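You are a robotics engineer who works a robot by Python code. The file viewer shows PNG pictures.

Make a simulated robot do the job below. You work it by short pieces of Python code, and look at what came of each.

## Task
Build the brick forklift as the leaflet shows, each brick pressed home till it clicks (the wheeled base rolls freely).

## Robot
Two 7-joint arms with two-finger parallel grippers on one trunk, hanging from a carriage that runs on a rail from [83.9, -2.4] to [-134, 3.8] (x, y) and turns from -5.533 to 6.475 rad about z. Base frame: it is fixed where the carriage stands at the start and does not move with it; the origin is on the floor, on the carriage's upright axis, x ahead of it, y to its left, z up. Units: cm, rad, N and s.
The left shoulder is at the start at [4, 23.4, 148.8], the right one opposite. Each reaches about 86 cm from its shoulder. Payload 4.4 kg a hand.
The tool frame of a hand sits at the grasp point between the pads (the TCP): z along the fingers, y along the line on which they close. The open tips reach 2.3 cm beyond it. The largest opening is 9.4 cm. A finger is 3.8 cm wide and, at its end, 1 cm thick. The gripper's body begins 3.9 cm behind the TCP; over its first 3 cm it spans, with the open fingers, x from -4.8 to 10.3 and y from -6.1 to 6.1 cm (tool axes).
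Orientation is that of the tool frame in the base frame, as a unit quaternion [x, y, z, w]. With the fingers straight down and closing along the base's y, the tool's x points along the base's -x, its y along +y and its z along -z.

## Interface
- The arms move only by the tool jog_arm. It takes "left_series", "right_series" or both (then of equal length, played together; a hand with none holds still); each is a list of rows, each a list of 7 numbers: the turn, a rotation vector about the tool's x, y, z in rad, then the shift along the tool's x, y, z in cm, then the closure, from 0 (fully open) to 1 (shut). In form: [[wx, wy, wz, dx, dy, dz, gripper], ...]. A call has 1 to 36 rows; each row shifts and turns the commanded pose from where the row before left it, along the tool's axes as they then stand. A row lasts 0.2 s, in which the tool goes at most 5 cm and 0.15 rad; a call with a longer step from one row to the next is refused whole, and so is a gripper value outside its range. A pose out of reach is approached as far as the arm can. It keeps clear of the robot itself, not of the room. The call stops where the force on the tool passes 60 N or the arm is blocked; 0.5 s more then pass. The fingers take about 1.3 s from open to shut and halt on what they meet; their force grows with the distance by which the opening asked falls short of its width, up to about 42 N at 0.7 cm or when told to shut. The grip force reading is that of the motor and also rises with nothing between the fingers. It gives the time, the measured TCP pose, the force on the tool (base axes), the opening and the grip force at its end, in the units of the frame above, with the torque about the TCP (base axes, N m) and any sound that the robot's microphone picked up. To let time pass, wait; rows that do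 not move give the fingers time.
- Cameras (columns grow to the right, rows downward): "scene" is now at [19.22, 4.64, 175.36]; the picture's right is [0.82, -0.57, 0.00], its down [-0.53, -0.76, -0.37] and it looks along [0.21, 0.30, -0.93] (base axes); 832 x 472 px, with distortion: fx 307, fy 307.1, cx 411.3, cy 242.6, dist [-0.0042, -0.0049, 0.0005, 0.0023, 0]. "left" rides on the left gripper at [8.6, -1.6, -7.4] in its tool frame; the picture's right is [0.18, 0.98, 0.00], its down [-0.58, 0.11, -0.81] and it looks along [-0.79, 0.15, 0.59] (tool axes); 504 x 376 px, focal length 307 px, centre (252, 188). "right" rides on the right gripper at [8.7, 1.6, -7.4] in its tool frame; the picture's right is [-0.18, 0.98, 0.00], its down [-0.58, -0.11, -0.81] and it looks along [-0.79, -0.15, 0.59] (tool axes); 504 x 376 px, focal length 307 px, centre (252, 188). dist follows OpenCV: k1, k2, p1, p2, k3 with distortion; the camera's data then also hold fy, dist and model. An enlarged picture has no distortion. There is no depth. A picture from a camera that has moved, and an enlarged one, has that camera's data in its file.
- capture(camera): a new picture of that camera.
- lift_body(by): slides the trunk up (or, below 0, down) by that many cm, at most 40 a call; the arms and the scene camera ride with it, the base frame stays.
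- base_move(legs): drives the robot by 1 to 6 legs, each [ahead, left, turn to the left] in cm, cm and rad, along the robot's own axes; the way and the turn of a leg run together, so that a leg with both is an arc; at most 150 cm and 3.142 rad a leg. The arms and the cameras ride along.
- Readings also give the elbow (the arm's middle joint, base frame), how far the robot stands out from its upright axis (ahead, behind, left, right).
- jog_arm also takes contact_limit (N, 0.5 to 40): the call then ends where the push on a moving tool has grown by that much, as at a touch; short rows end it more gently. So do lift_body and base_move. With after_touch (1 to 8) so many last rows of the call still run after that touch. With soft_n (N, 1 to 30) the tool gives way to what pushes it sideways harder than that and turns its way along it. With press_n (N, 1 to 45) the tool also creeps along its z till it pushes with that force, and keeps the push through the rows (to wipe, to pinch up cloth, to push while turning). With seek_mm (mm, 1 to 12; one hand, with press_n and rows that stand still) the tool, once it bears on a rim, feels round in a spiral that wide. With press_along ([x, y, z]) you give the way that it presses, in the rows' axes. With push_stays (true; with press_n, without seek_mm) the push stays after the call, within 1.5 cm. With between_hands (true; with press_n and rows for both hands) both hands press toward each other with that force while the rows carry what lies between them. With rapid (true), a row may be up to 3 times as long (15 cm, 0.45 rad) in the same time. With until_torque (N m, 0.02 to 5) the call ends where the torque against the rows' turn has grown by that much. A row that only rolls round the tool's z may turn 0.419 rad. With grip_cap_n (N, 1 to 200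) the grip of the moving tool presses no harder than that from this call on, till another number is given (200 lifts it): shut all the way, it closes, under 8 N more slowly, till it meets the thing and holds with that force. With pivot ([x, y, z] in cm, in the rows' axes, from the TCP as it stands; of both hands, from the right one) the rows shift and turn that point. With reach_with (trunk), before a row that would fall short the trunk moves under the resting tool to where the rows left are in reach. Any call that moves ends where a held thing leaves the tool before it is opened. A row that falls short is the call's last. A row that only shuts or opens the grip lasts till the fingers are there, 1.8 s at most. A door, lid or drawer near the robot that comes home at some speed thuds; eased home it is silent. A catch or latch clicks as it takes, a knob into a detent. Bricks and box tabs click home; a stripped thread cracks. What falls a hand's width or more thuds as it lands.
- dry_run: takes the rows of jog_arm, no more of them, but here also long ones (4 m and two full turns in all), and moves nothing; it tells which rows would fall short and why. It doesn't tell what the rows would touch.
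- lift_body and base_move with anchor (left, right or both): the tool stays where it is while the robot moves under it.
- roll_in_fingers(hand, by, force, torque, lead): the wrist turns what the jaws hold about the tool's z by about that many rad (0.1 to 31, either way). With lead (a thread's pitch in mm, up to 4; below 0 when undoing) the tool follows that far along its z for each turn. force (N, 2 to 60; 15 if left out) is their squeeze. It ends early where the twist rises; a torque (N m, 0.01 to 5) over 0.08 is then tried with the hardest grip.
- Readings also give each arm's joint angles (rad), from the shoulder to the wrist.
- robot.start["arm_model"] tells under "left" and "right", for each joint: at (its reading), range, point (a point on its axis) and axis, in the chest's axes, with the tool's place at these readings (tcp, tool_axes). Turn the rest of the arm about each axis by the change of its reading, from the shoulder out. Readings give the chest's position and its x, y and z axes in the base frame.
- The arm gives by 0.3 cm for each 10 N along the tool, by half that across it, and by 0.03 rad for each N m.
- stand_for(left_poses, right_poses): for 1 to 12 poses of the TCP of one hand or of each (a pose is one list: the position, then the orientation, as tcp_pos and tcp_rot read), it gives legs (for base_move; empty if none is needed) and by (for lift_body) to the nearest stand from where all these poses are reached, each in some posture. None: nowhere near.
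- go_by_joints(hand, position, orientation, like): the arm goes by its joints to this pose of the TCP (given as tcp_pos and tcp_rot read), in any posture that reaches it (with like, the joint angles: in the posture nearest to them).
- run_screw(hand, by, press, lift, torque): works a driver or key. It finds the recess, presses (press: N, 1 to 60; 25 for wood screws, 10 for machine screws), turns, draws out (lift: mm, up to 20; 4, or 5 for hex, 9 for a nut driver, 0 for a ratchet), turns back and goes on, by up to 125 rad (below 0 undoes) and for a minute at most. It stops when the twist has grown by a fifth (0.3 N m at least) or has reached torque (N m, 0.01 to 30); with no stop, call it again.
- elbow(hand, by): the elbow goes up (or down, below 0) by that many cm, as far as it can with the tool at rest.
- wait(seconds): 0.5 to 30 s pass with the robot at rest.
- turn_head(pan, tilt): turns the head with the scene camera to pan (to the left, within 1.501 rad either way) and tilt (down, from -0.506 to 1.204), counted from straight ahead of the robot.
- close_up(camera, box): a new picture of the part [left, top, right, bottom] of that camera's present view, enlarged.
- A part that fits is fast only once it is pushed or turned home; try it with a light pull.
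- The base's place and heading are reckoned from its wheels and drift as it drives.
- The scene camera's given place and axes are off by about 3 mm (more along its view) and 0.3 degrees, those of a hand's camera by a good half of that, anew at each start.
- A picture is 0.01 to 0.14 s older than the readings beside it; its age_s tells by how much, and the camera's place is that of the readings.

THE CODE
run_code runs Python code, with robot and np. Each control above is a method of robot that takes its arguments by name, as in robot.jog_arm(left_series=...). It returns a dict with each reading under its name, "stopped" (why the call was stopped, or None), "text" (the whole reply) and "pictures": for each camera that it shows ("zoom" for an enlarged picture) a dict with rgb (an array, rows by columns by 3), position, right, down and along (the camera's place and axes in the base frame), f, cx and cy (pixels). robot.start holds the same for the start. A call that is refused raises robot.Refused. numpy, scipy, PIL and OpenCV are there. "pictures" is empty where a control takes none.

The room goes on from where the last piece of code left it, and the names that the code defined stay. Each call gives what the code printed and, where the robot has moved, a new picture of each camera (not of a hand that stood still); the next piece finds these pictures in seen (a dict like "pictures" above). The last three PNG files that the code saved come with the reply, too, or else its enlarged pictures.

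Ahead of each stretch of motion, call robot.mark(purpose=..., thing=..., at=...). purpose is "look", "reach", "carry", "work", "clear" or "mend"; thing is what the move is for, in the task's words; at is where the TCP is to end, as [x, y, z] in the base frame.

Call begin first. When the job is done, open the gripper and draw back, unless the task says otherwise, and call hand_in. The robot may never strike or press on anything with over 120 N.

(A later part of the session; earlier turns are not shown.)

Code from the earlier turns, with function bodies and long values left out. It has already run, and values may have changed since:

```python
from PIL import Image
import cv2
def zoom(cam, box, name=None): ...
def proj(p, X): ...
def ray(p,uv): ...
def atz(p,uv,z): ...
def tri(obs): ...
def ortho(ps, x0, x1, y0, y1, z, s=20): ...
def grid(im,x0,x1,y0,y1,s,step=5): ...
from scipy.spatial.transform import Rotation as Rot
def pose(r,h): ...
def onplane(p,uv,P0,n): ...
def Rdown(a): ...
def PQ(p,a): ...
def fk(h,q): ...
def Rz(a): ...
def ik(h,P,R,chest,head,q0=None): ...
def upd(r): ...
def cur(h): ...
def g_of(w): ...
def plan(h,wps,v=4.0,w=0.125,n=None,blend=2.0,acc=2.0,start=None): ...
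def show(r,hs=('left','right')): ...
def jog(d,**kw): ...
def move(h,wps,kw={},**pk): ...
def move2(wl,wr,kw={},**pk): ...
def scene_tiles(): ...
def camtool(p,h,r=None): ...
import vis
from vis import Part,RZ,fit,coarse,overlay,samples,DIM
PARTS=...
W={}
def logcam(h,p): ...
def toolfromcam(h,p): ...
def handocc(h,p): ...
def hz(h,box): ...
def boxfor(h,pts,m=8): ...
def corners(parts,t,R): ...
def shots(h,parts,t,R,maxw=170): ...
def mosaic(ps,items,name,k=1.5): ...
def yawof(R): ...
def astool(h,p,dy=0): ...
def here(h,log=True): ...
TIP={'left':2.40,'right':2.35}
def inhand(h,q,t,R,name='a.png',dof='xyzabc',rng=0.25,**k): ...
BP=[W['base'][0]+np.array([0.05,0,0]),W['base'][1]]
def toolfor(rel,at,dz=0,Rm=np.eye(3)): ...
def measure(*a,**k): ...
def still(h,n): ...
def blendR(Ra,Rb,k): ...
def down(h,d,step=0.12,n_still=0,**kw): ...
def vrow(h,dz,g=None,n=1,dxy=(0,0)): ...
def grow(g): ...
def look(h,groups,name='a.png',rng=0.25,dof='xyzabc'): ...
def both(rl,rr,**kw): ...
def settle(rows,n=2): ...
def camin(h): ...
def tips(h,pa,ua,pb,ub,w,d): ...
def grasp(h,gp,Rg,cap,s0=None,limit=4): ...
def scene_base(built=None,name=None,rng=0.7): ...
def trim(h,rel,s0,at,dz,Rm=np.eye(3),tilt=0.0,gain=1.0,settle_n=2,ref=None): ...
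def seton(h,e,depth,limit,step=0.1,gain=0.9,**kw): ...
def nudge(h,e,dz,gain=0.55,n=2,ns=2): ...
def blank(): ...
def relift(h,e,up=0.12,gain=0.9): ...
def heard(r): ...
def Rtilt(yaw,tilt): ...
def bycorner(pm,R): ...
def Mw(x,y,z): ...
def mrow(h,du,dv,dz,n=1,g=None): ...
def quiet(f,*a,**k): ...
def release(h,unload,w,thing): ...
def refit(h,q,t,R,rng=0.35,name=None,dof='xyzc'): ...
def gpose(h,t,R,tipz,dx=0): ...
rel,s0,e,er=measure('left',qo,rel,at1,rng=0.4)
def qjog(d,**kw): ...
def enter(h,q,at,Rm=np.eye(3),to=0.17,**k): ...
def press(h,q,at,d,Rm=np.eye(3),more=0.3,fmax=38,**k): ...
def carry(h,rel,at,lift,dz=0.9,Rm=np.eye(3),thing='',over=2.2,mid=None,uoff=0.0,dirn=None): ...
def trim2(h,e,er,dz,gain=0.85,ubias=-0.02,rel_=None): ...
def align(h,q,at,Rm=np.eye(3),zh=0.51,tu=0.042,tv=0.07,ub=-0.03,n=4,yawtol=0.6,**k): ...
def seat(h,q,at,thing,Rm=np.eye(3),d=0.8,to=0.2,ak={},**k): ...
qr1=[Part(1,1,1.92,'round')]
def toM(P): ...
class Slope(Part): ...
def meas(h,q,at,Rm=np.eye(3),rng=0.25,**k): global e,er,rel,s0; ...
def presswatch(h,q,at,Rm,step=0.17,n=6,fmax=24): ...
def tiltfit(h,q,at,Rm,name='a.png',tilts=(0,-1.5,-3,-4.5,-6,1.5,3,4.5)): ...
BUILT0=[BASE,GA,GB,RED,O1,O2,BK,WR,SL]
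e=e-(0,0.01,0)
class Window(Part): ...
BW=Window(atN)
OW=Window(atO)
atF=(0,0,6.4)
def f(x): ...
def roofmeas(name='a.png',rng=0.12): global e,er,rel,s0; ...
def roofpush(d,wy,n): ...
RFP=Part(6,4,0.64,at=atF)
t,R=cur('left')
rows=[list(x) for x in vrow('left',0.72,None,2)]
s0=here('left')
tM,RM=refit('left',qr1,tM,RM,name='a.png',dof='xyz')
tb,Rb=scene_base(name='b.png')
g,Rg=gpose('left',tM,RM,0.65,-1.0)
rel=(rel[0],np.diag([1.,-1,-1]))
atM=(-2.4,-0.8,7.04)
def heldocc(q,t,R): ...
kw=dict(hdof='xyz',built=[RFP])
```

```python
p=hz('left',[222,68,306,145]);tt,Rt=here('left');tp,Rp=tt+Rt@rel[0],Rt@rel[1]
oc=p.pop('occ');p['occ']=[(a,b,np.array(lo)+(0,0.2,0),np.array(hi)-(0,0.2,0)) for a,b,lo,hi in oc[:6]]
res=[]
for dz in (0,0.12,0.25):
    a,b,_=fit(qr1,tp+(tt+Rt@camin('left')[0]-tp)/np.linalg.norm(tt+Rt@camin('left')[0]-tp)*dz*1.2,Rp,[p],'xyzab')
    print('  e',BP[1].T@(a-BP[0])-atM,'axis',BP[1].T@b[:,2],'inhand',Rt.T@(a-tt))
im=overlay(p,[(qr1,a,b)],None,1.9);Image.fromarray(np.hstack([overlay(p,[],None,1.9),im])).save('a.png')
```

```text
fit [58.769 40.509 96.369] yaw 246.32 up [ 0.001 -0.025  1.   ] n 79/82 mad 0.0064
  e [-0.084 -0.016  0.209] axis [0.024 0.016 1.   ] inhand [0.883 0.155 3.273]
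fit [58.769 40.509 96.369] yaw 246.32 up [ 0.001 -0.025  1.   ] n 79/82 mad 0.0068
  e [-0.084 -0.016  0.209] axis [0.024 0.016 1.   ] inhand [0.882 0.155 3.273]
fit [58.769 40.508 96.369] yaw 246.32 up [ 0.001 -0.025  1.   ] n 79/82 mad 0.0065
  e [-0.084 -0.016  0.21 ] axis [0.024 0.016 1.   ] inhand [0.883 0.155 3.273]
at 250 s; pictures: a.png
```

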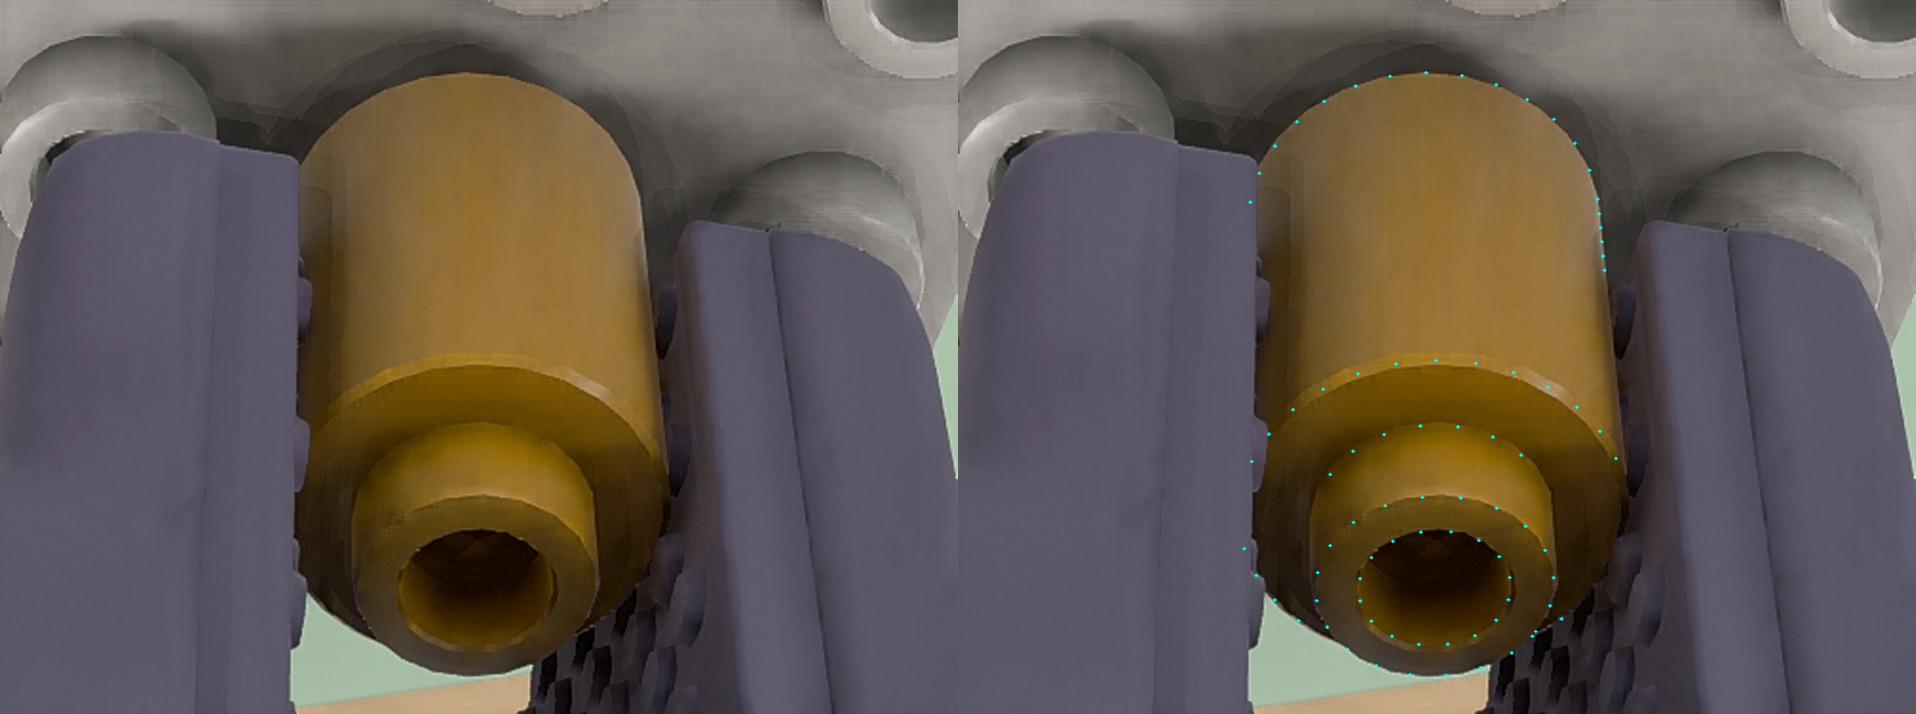

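```python
def ambermeas(name=None):
    global rel,s0,e,er
    h='left';tt,Rt=here(h);tp,Rp=tt+Rt@rel[0],Rt@rel[1]
    pb=[hz(h,b) for b in ([150,0,265,86],[250,0,365,86],[150,55,265,141])]
    pa=[hz(h,b) for b in ([222,68,306,145],[220,70,304,143],[224,66,308,147])]
    for p in pa:
        oc=p.pop('occ');p['occ']=[(a,b,np.array(lo)+(0,0.2,0),np.array(hi)-(0,0.2,0)) for a,b,lo,hi in oc[:6]]
    tp,Rp=coarse(qr1,tp,Rp,pa[:1],rng=0.12,step=0.04);tp,Rp,_=fit(qr1,tp,Rp,pa,'xyzab',verbose=False)
    oc=heldocc(qr1,tp,Rp);tb,Rb=coarse([RFP],BP[0],BP[1],pb,oc,rng=0.45,kinds=(0,1,2,3),dzs=(-.12,0,.12));tb,Rb,M=fit([RFP],tb,Rb,pb,'xyzabc',oc,kinds=(0,1,2,3),verbose=False)
    BP[0],BP[1]=tb,Rb;rel=(Rt.T@(tp-tt),Rt.T@Rp);s0=(tt,Rt);e=Rb.T@(tp-tb)-atM;er=np.degrees(Rot.from_matrix(Rb.T@Rp).as_rotvec())
    print('  e',e,'axis',Rb.T@Rp[:,2],'inhand',rel[0],'tcp',Rb.T@(tt-tb)-atM,'mad %.4f'%np.median(abs(np.concatenate([vis.resid(m,tb,Rb) for m in M]))))
    if name: overlay(pa[0],[(qr1,tp,Rp)],name,1.6)
rel=(Rt.T@(a-tt),Rt.T@b);ambermeas()
robot.mark(purpose='mend',thing='amber round brick',at=[float(x) for x in s0[0]+(0,0,0.3)])
r=qjog({'left':vrow('left',0.62,None,3)+still('left',2)});ambermeas('a.png')
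```

```text
e [-0.08  -0.014  0.214] axis [0.024 0.017 1.   ] inhand [0.883 0.155 3.272] tcp [-0.945  0.175  3.489] mad 0.0050
  t 250.6 F [-0.8, 0.5, 8.3] T [-0.06, 0.05, 0.02]  
  e [-0.082 -0.017  0.211] axis [0.024 0.015 1.   ] inhand [0.878 0.155 3.272] tcp [-0.95   0.167  3.484] mad 0.0055
at 251 s; pictures: scene, a.png
```

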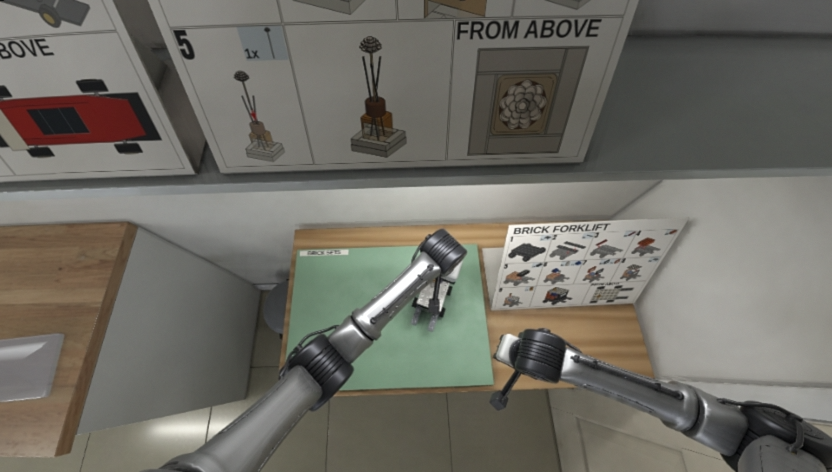

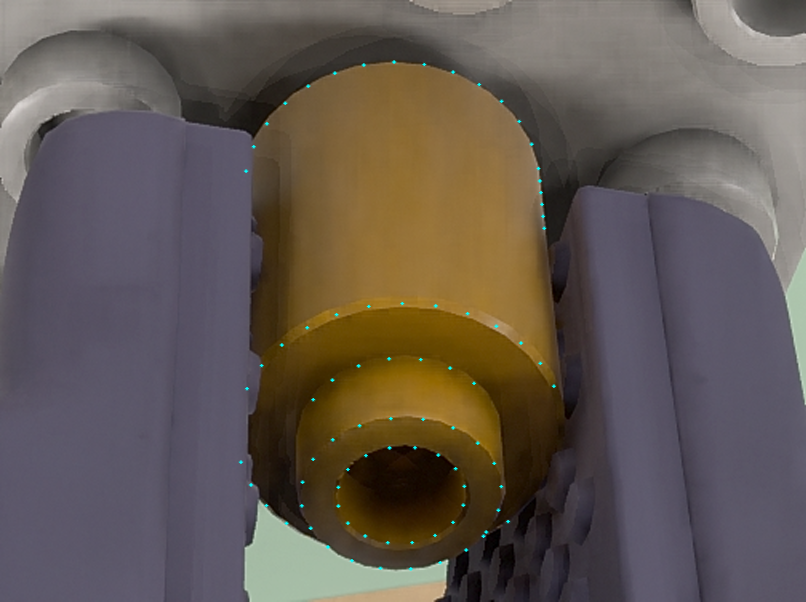

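```python
r=qjog({'left':vrow('left',0.5,None,3)+still('left',2)});ambermeas('a.png');print(np.degrees(BP[1][2,:2]))
```

```text
t 251.7 F [0.1, 0.2, -0.9] T [0.05, 0.04, -0.01]  
  e [-0.071 -0.038  0.351] axis [0.024 0.015 1.   ] inhand [0.881 0.156 3.268] tcp [-0.945  0.143  3.62 ] mad 0.0053
[0.023 0.124]
at 252 s; pictures: scene, a.png
```

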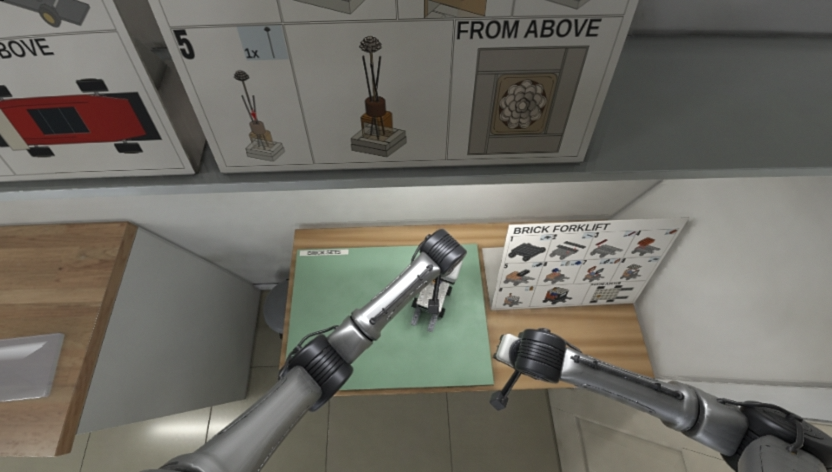

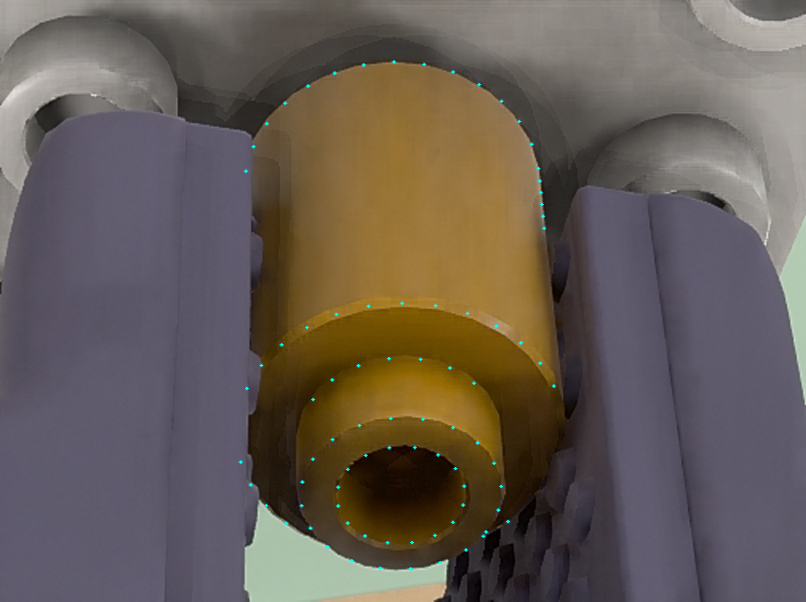

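```python
def ambermeas(name=None,zin=3.06):
    global rel,s0,e,er
    h='left';tt,Rt=here(h);c=camin(h)[0];r0=c+(rel[0]-c)*(zin-c[2])/(rel[0][2]-c[2]);tp,Rp=tt+Rt@r0,Rt@rel[1]
    pb=[hz(h,b) for b in ([150,0,265,86],[250,0,365,86],[150,55,265,141])]
    pa=[hz(h,b) for b in ([222,68,306,145],[220,70,304,143],[224,66,308,147])]
    for p in pa:
        oc=p.pop('occ');p['occ']=[(a,b,np.array(lo)+(0,0.2,0),np.array(hi)-(0,0.2,0)) for a,b,lo,hi in oc[:6]]
    tp,Rp,Ma=fit(qr1,tp,Rp,pa,'xyab',verbose=False)
    oc=heldocc(qr1,tp,Rp);tb,Rb=coarse([RFP],BP[0],BP[1],pb,oc,rng=0.45,kinds=(0,1,2,3),dzs=(-.12,0,.12));tb,Rb,M=fit([RFP],tb,Rb,pb,'xyzabc',oc,kinds=(0,1,2,3),verbose=False)
    BP[0],BP[1]=tb,Rb;rel=(Rt.T@(tp-tt),Rt.T@Rp);s0=(tt,Rt);e=Rb.T@(tp-tb)-atM;er=np.degrees(Rot.from_matrix(Rb.T@Rp).as_rotvec())
    print('  e',e,'axis',Rb.T@Rp[:,2],'inhand',rel[0],'tcp',Rb.T@(tt-tb)-atM,'mad %.4f %.4f'%(np.median(abs(np.concatenate([vis.resid(m,tp,Rp) for m in Ma]))),np.median(abs(np.concatenate([vis.resid(m,tb,Rb) for m in M])))))
    if name: overlay(pa[0],[(qr1,tp,Rp)],name,1.6)
for z in (3.15,3.0,3.06): ambermeas('a.png',z)
```

```text
e [-0.002 -0.014  0.469] axis [0.038 0.015 0.999] inhand [0.95  0.133 3.15 ] tcp [-0.945  0.143  3.62 ] mad 0.0063 0.0053
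  e [0.085 0.015 0.619] axis [0.053 0.018 0.998] inhand [1.037 0.104 3.   ] tcp [-0.945  0.144  3.62 ] mad 0.0065 0.0053
  e [0.05  0.003 0.559] axis [0.047 0.017 0.999] inhand [1.002 0.116 3.06 ] tcp [-0.945  0.143  3.62 ] mad 0.0064 0.0053
at 252 s; pictures: a.png
```

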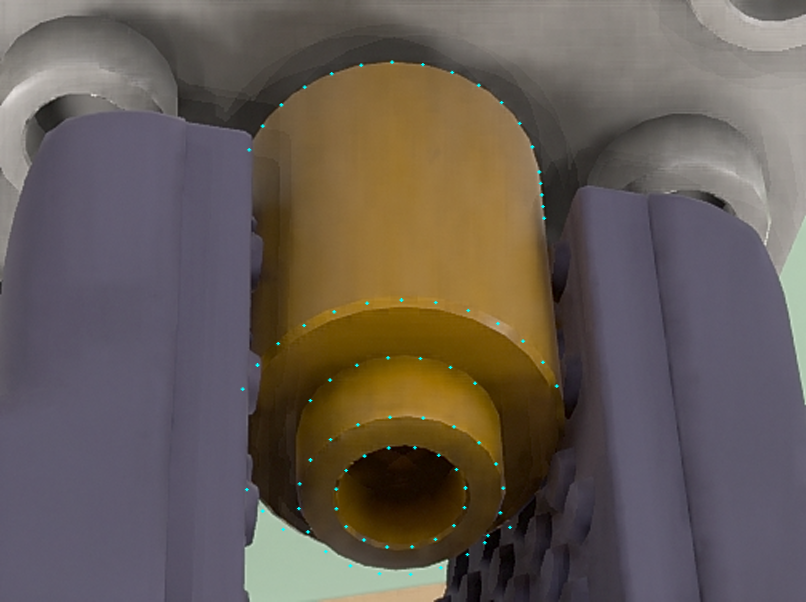

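```python
ambermeas(None,3.09)
rv=BP[1]@np.array([0.012,-0.038,0]);R2=Rot.from_rotvec(rv).as_matrix()@s0[1]
p2=s0[0]+s0[1]@rel[0]-R2@rel[0]+BP[1]@np.array([-0.035,0,0.02])
r=qjog({'left':settle(plan('left',[(p2,R2,None)],start=s0,n=4),3)});ambermeas('a.png',3.09)
```

```text
e [ 0.033 -0.003  0.529] axis [0.044 0.016 0.999] inhand [0.985 0.122 3.09 ] tcp [-0.945  0.143  3.62 ] mad 0.0057 0.0052
  t 253.2 F [-0.2, -0.4, -0.5] T [-0.01, 0.03, -0.04]  
  e [-0.05   0.003  0.569] axis [0.005 0.005 1.   ] inhand [0.984 0.121 3.09 ] tcp [-1.145  0.113  3.622] mad 0.0084 0.0044
at 253 s; pictures: scene, a.png
```

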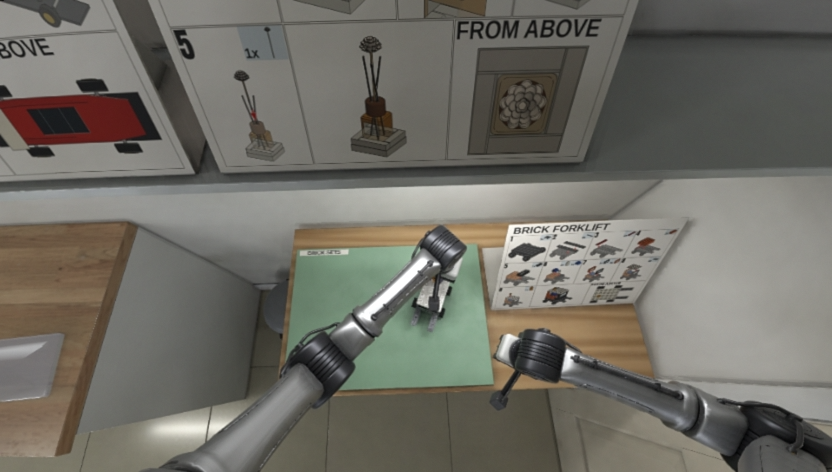

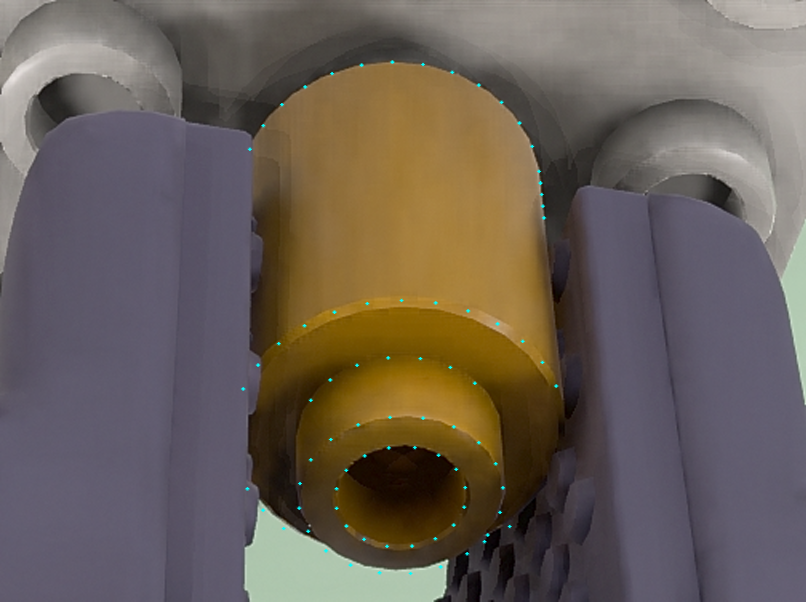

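```python
robot.mark(purpose='work',thing='amber round brick',at=[float(x) for x in s0[0]-(0,0,0.57)])
r=qjog({'left':vrow('left',-0.45,None,4)+still('left',2)});ambermeas(None,3.09);blank()
```

```text
t 254.5 F [-1.3, 0.6, 3.7] T [-0.01, 0.07, 0.0]  
  e [-0.041 -0.008  0.251] axis [0.006 0.007 1.   ] inhand [0.985 0.121 3.09 ] tcp [-1.136  0.11   3.304] mad 0.0079 0.0050
at 255 s; pictures: scene, left, z.png
```

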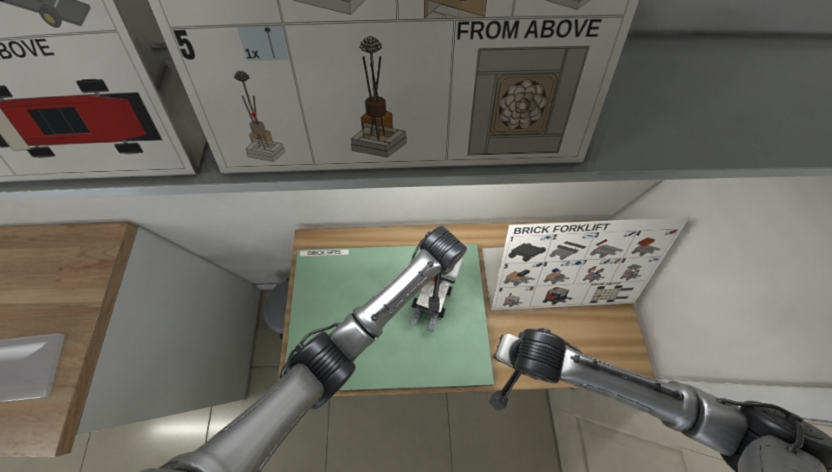

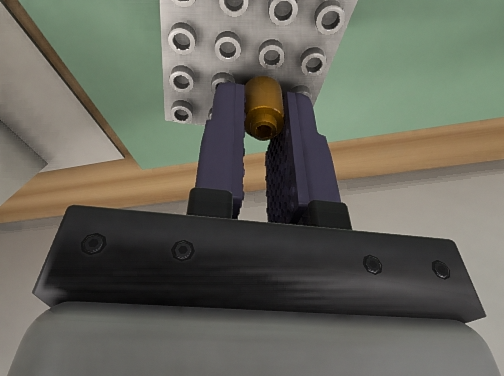

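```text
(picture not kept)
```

```python
r=qjog({'left':vrow('left',-0.5,None,4)+still('left',1)});ambermeas('a.png',3.09)
```

```text
t 255.7 F [-1.4, 0.6, 8.6] T [-0.1, 0.1, -0.02]  CLICK
  e [-0.044 -0.01  -0.013] axis [0.007 0.004 1.   ] inhand [0.983 0.119 3.09 ] tcp [-1.135  0.1    3.041] mad 0.0079 0.0051
at 256 s; pictures: scene, a.png
```

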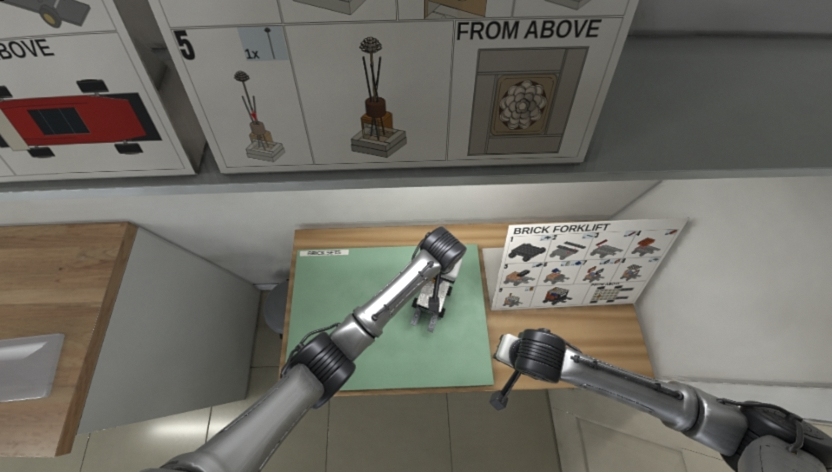

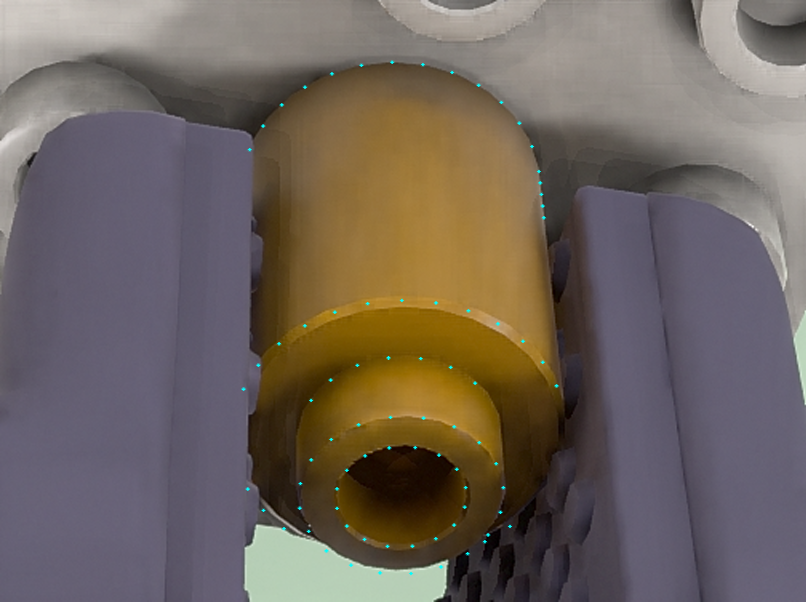

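```python
AM_=Part(1,1,1.92,'round',at=atM);BUILT=BUILT0+[BW,OW,RFP,AM_]
end=Mw(3.5,-15,16.5)
robot.mark(purpose='clear',thing='brick forklift',at=list(map(float,end)))
r=jog({'left':vrow('left',0.22)+grow(g_of(3.2))})
s0=here('left')
rl=settle(plan('left',[(s0[0]+(0,0,3.4),s0[1],None),(end,Rdown(168),0.0)],start=s0,acc=2.5,blend=1.2),2)
rr=[[0,0,0,0,0,0,0.0]]*len(rl)
r=both(rl,rr)
tb,Rb=scene_base(name=None);BP[0],BP[1]=tb,Rb
b=boxfor('left',corners(BUILT,*BP));print(b)
pz=zoom('left',b);Image.fromarray(cv2.resize(pz['rgb'],None,fx=2,fy=2,interpolation=cv2.INTER_CUBIC)).save('a.png')
p=zoom('scene',[395,255,475,340],'b.png')
```

```text
t 256.9 stopped: None
left [59.25 41.18 99.3 ] yaw 246.32 z [-0.007 -0.033 -0.999] F [1.1, 0.0, 4.7] T [0.07, 0.02, -0.01] open 3.12 gf 0.1
  >> left joints allow a turn about the tool's z of: [4.014, -0.349]
t 260.5 stopped: None
left [ 43.21  40.45 105.5 ] yaw 167.94 z [-0.001 -0.008 -1.   ] F [-0.6, 0.4, -0.1] T [0.01, -0.04, 0.01] open 9.29 gf 0.0
right [ 73.88  19.99 102.08] yaw 239.75 z [ 0.001 -0.002 -1.   ] F [0.5, 0.3, 0.3] T [0.02, 0.0, 0.02] open 9.39 gf 0.1
  >> left joints allow a turn about the tool's z of: [2.618, -3.142]
  >> right joints allow a turn about the tool's z of: [2.618, -5.411]
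fit [58.384 36.95  89.16 ] yaw 246.51 up [0. 0. 1.] n 1381/1455 mad 0.0141
[124, 83, 294, 225]
at 261 s; pictures: scene, right, left, a.png, b.png
```

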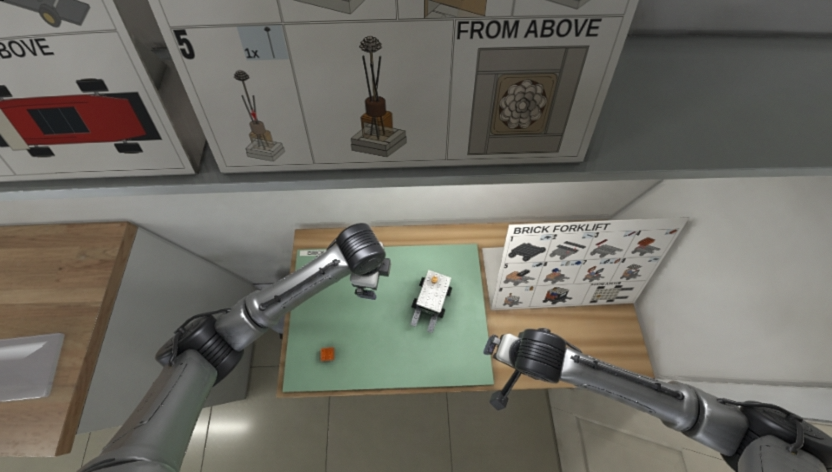

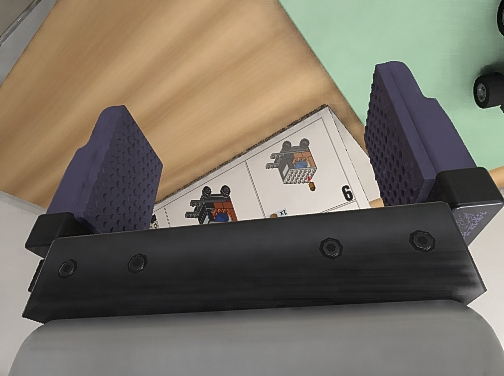

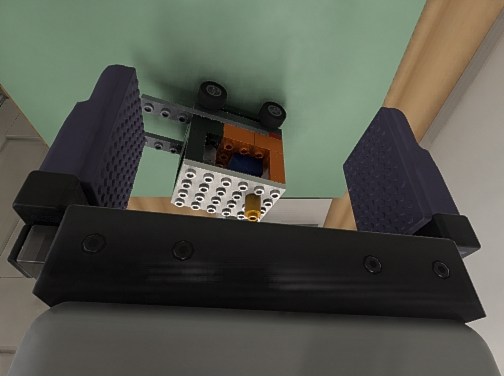

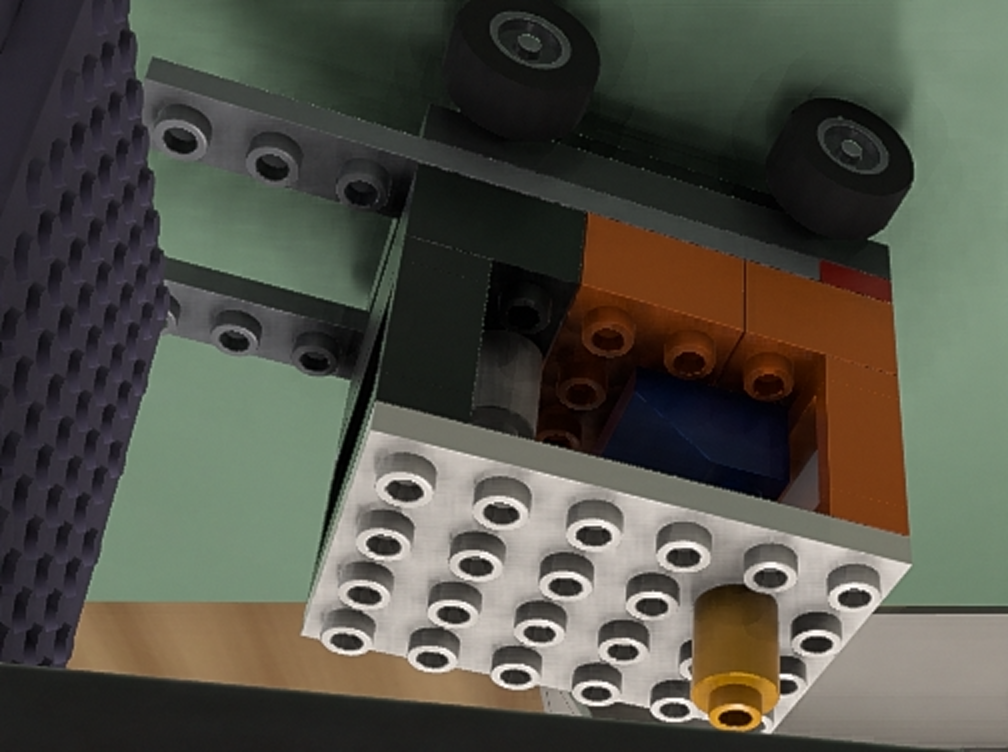

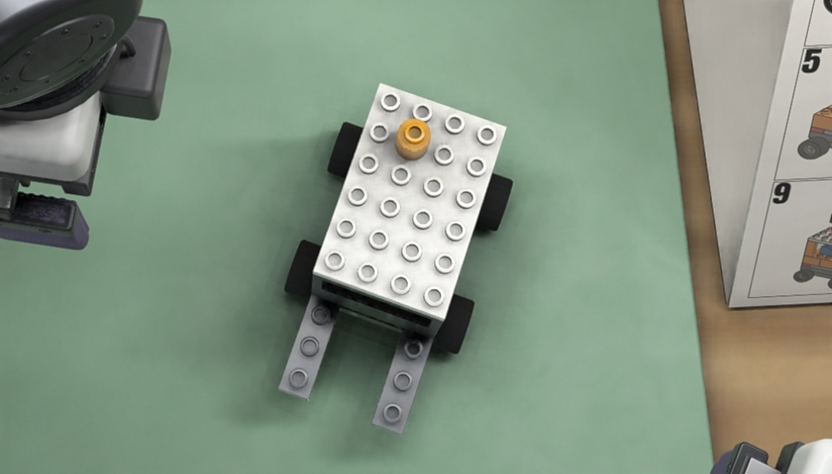

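```python
ps=[hz('left',b) for b in ([215,110,299,173],[170,105,254,168],[215,160,299,223],[165,150,249,213])]
a,b=coarse(BUILT,BP[0],BP[1],ps,rng=0.4,dzs=(-.12,0,.12));a,b,M=fit(BUILT,a,b,ps,'xyzabc')
ims=[np.rot90(np.clip((p['rgb']/255.)**0.6*255,0,255).astype(np.uint8),2) for p in ps]
Image.fromarray(cv2.resize(np.vstack([np.hstack(ims[2:]),np.hstack(ims[:2])]),None,fx=1.6,fy=1.6,interpolation=cv2.INTER_CUBIC)).save('a.png')
pa=hz('left',[165,100,300,222]);Image.fromarray(np.rot90(overlay(pa,[(BUILT,a,b)],None,2.6),2)).save('b.png')
p=zoom('scene',[300,335,360,375]);fit([PARTS['spare'][0]],*W['spare'],[p],'xyc');print(W['spare'][0])
```

```text
fit [58.66  37.397 89.073] yaw 246.58 up [0.001 0.002 1.   ] n 2813/3011 mad 0.0081
fit [28.801 23.349 85.85 ] yaw 181.93 up [0. 0. 1.] n 225/262 mad 0.0062
[28.778 23.357 85.85 ]
at 261 s; pictures: a.png, b.png
```

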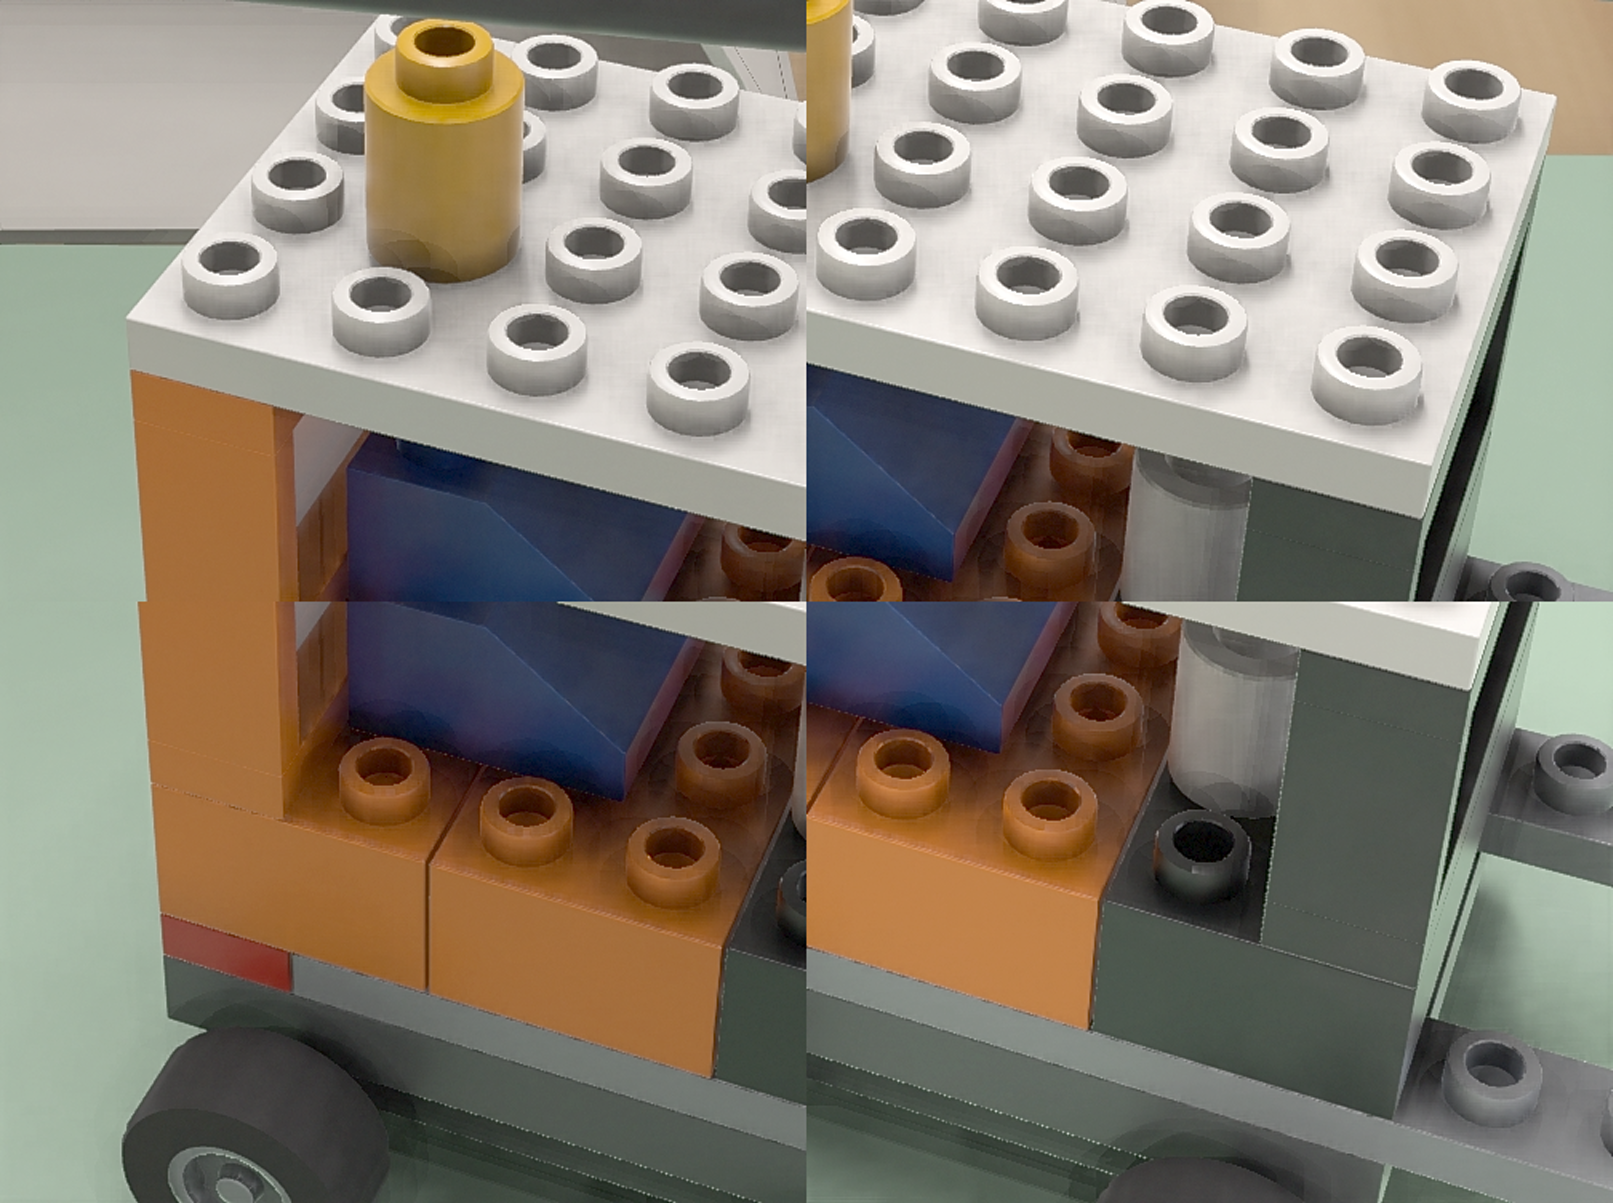

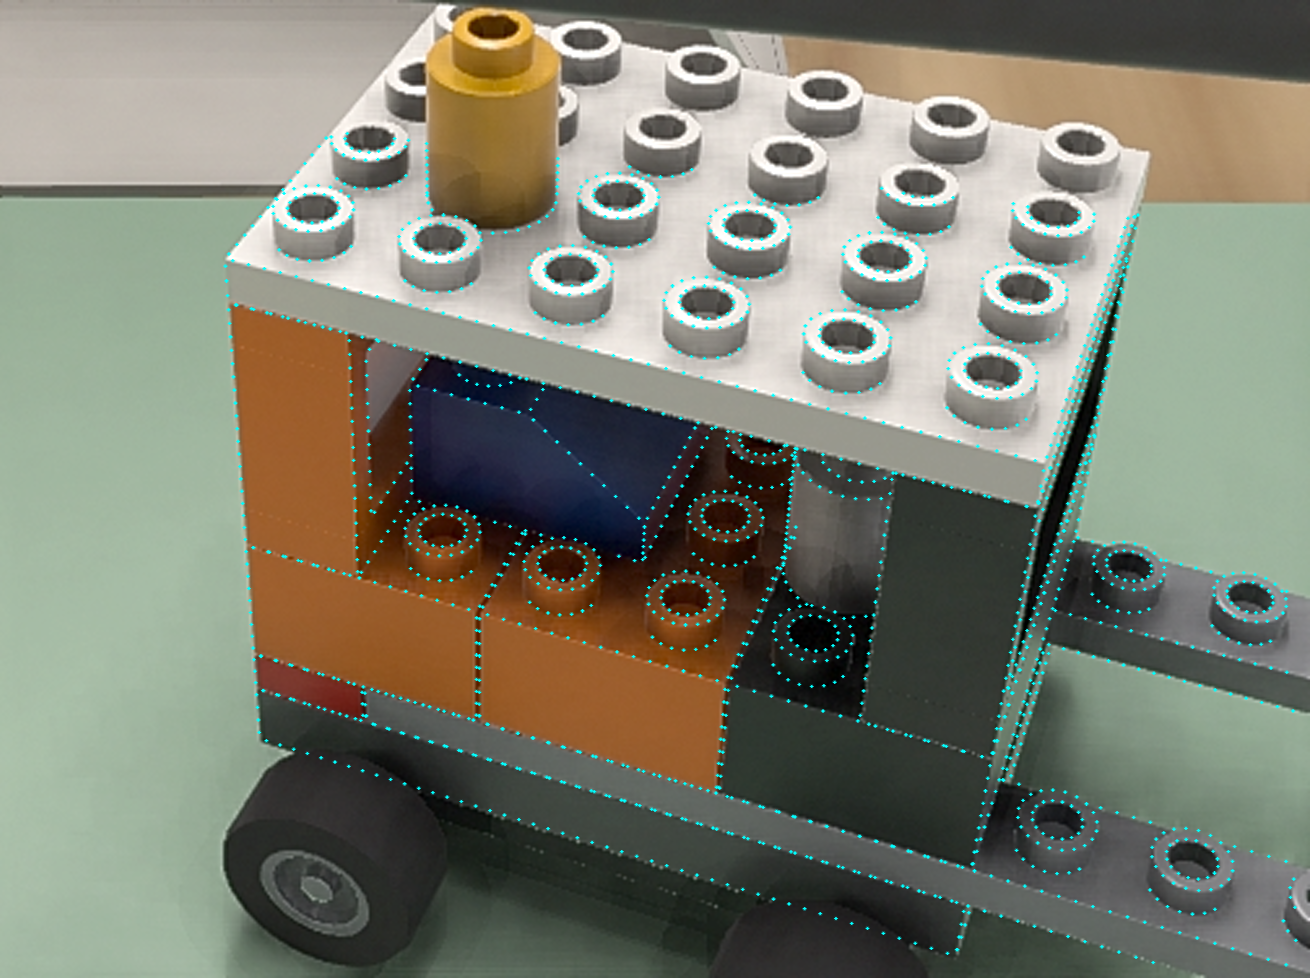

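Request:
hand_in()

```text
Handed in.
```

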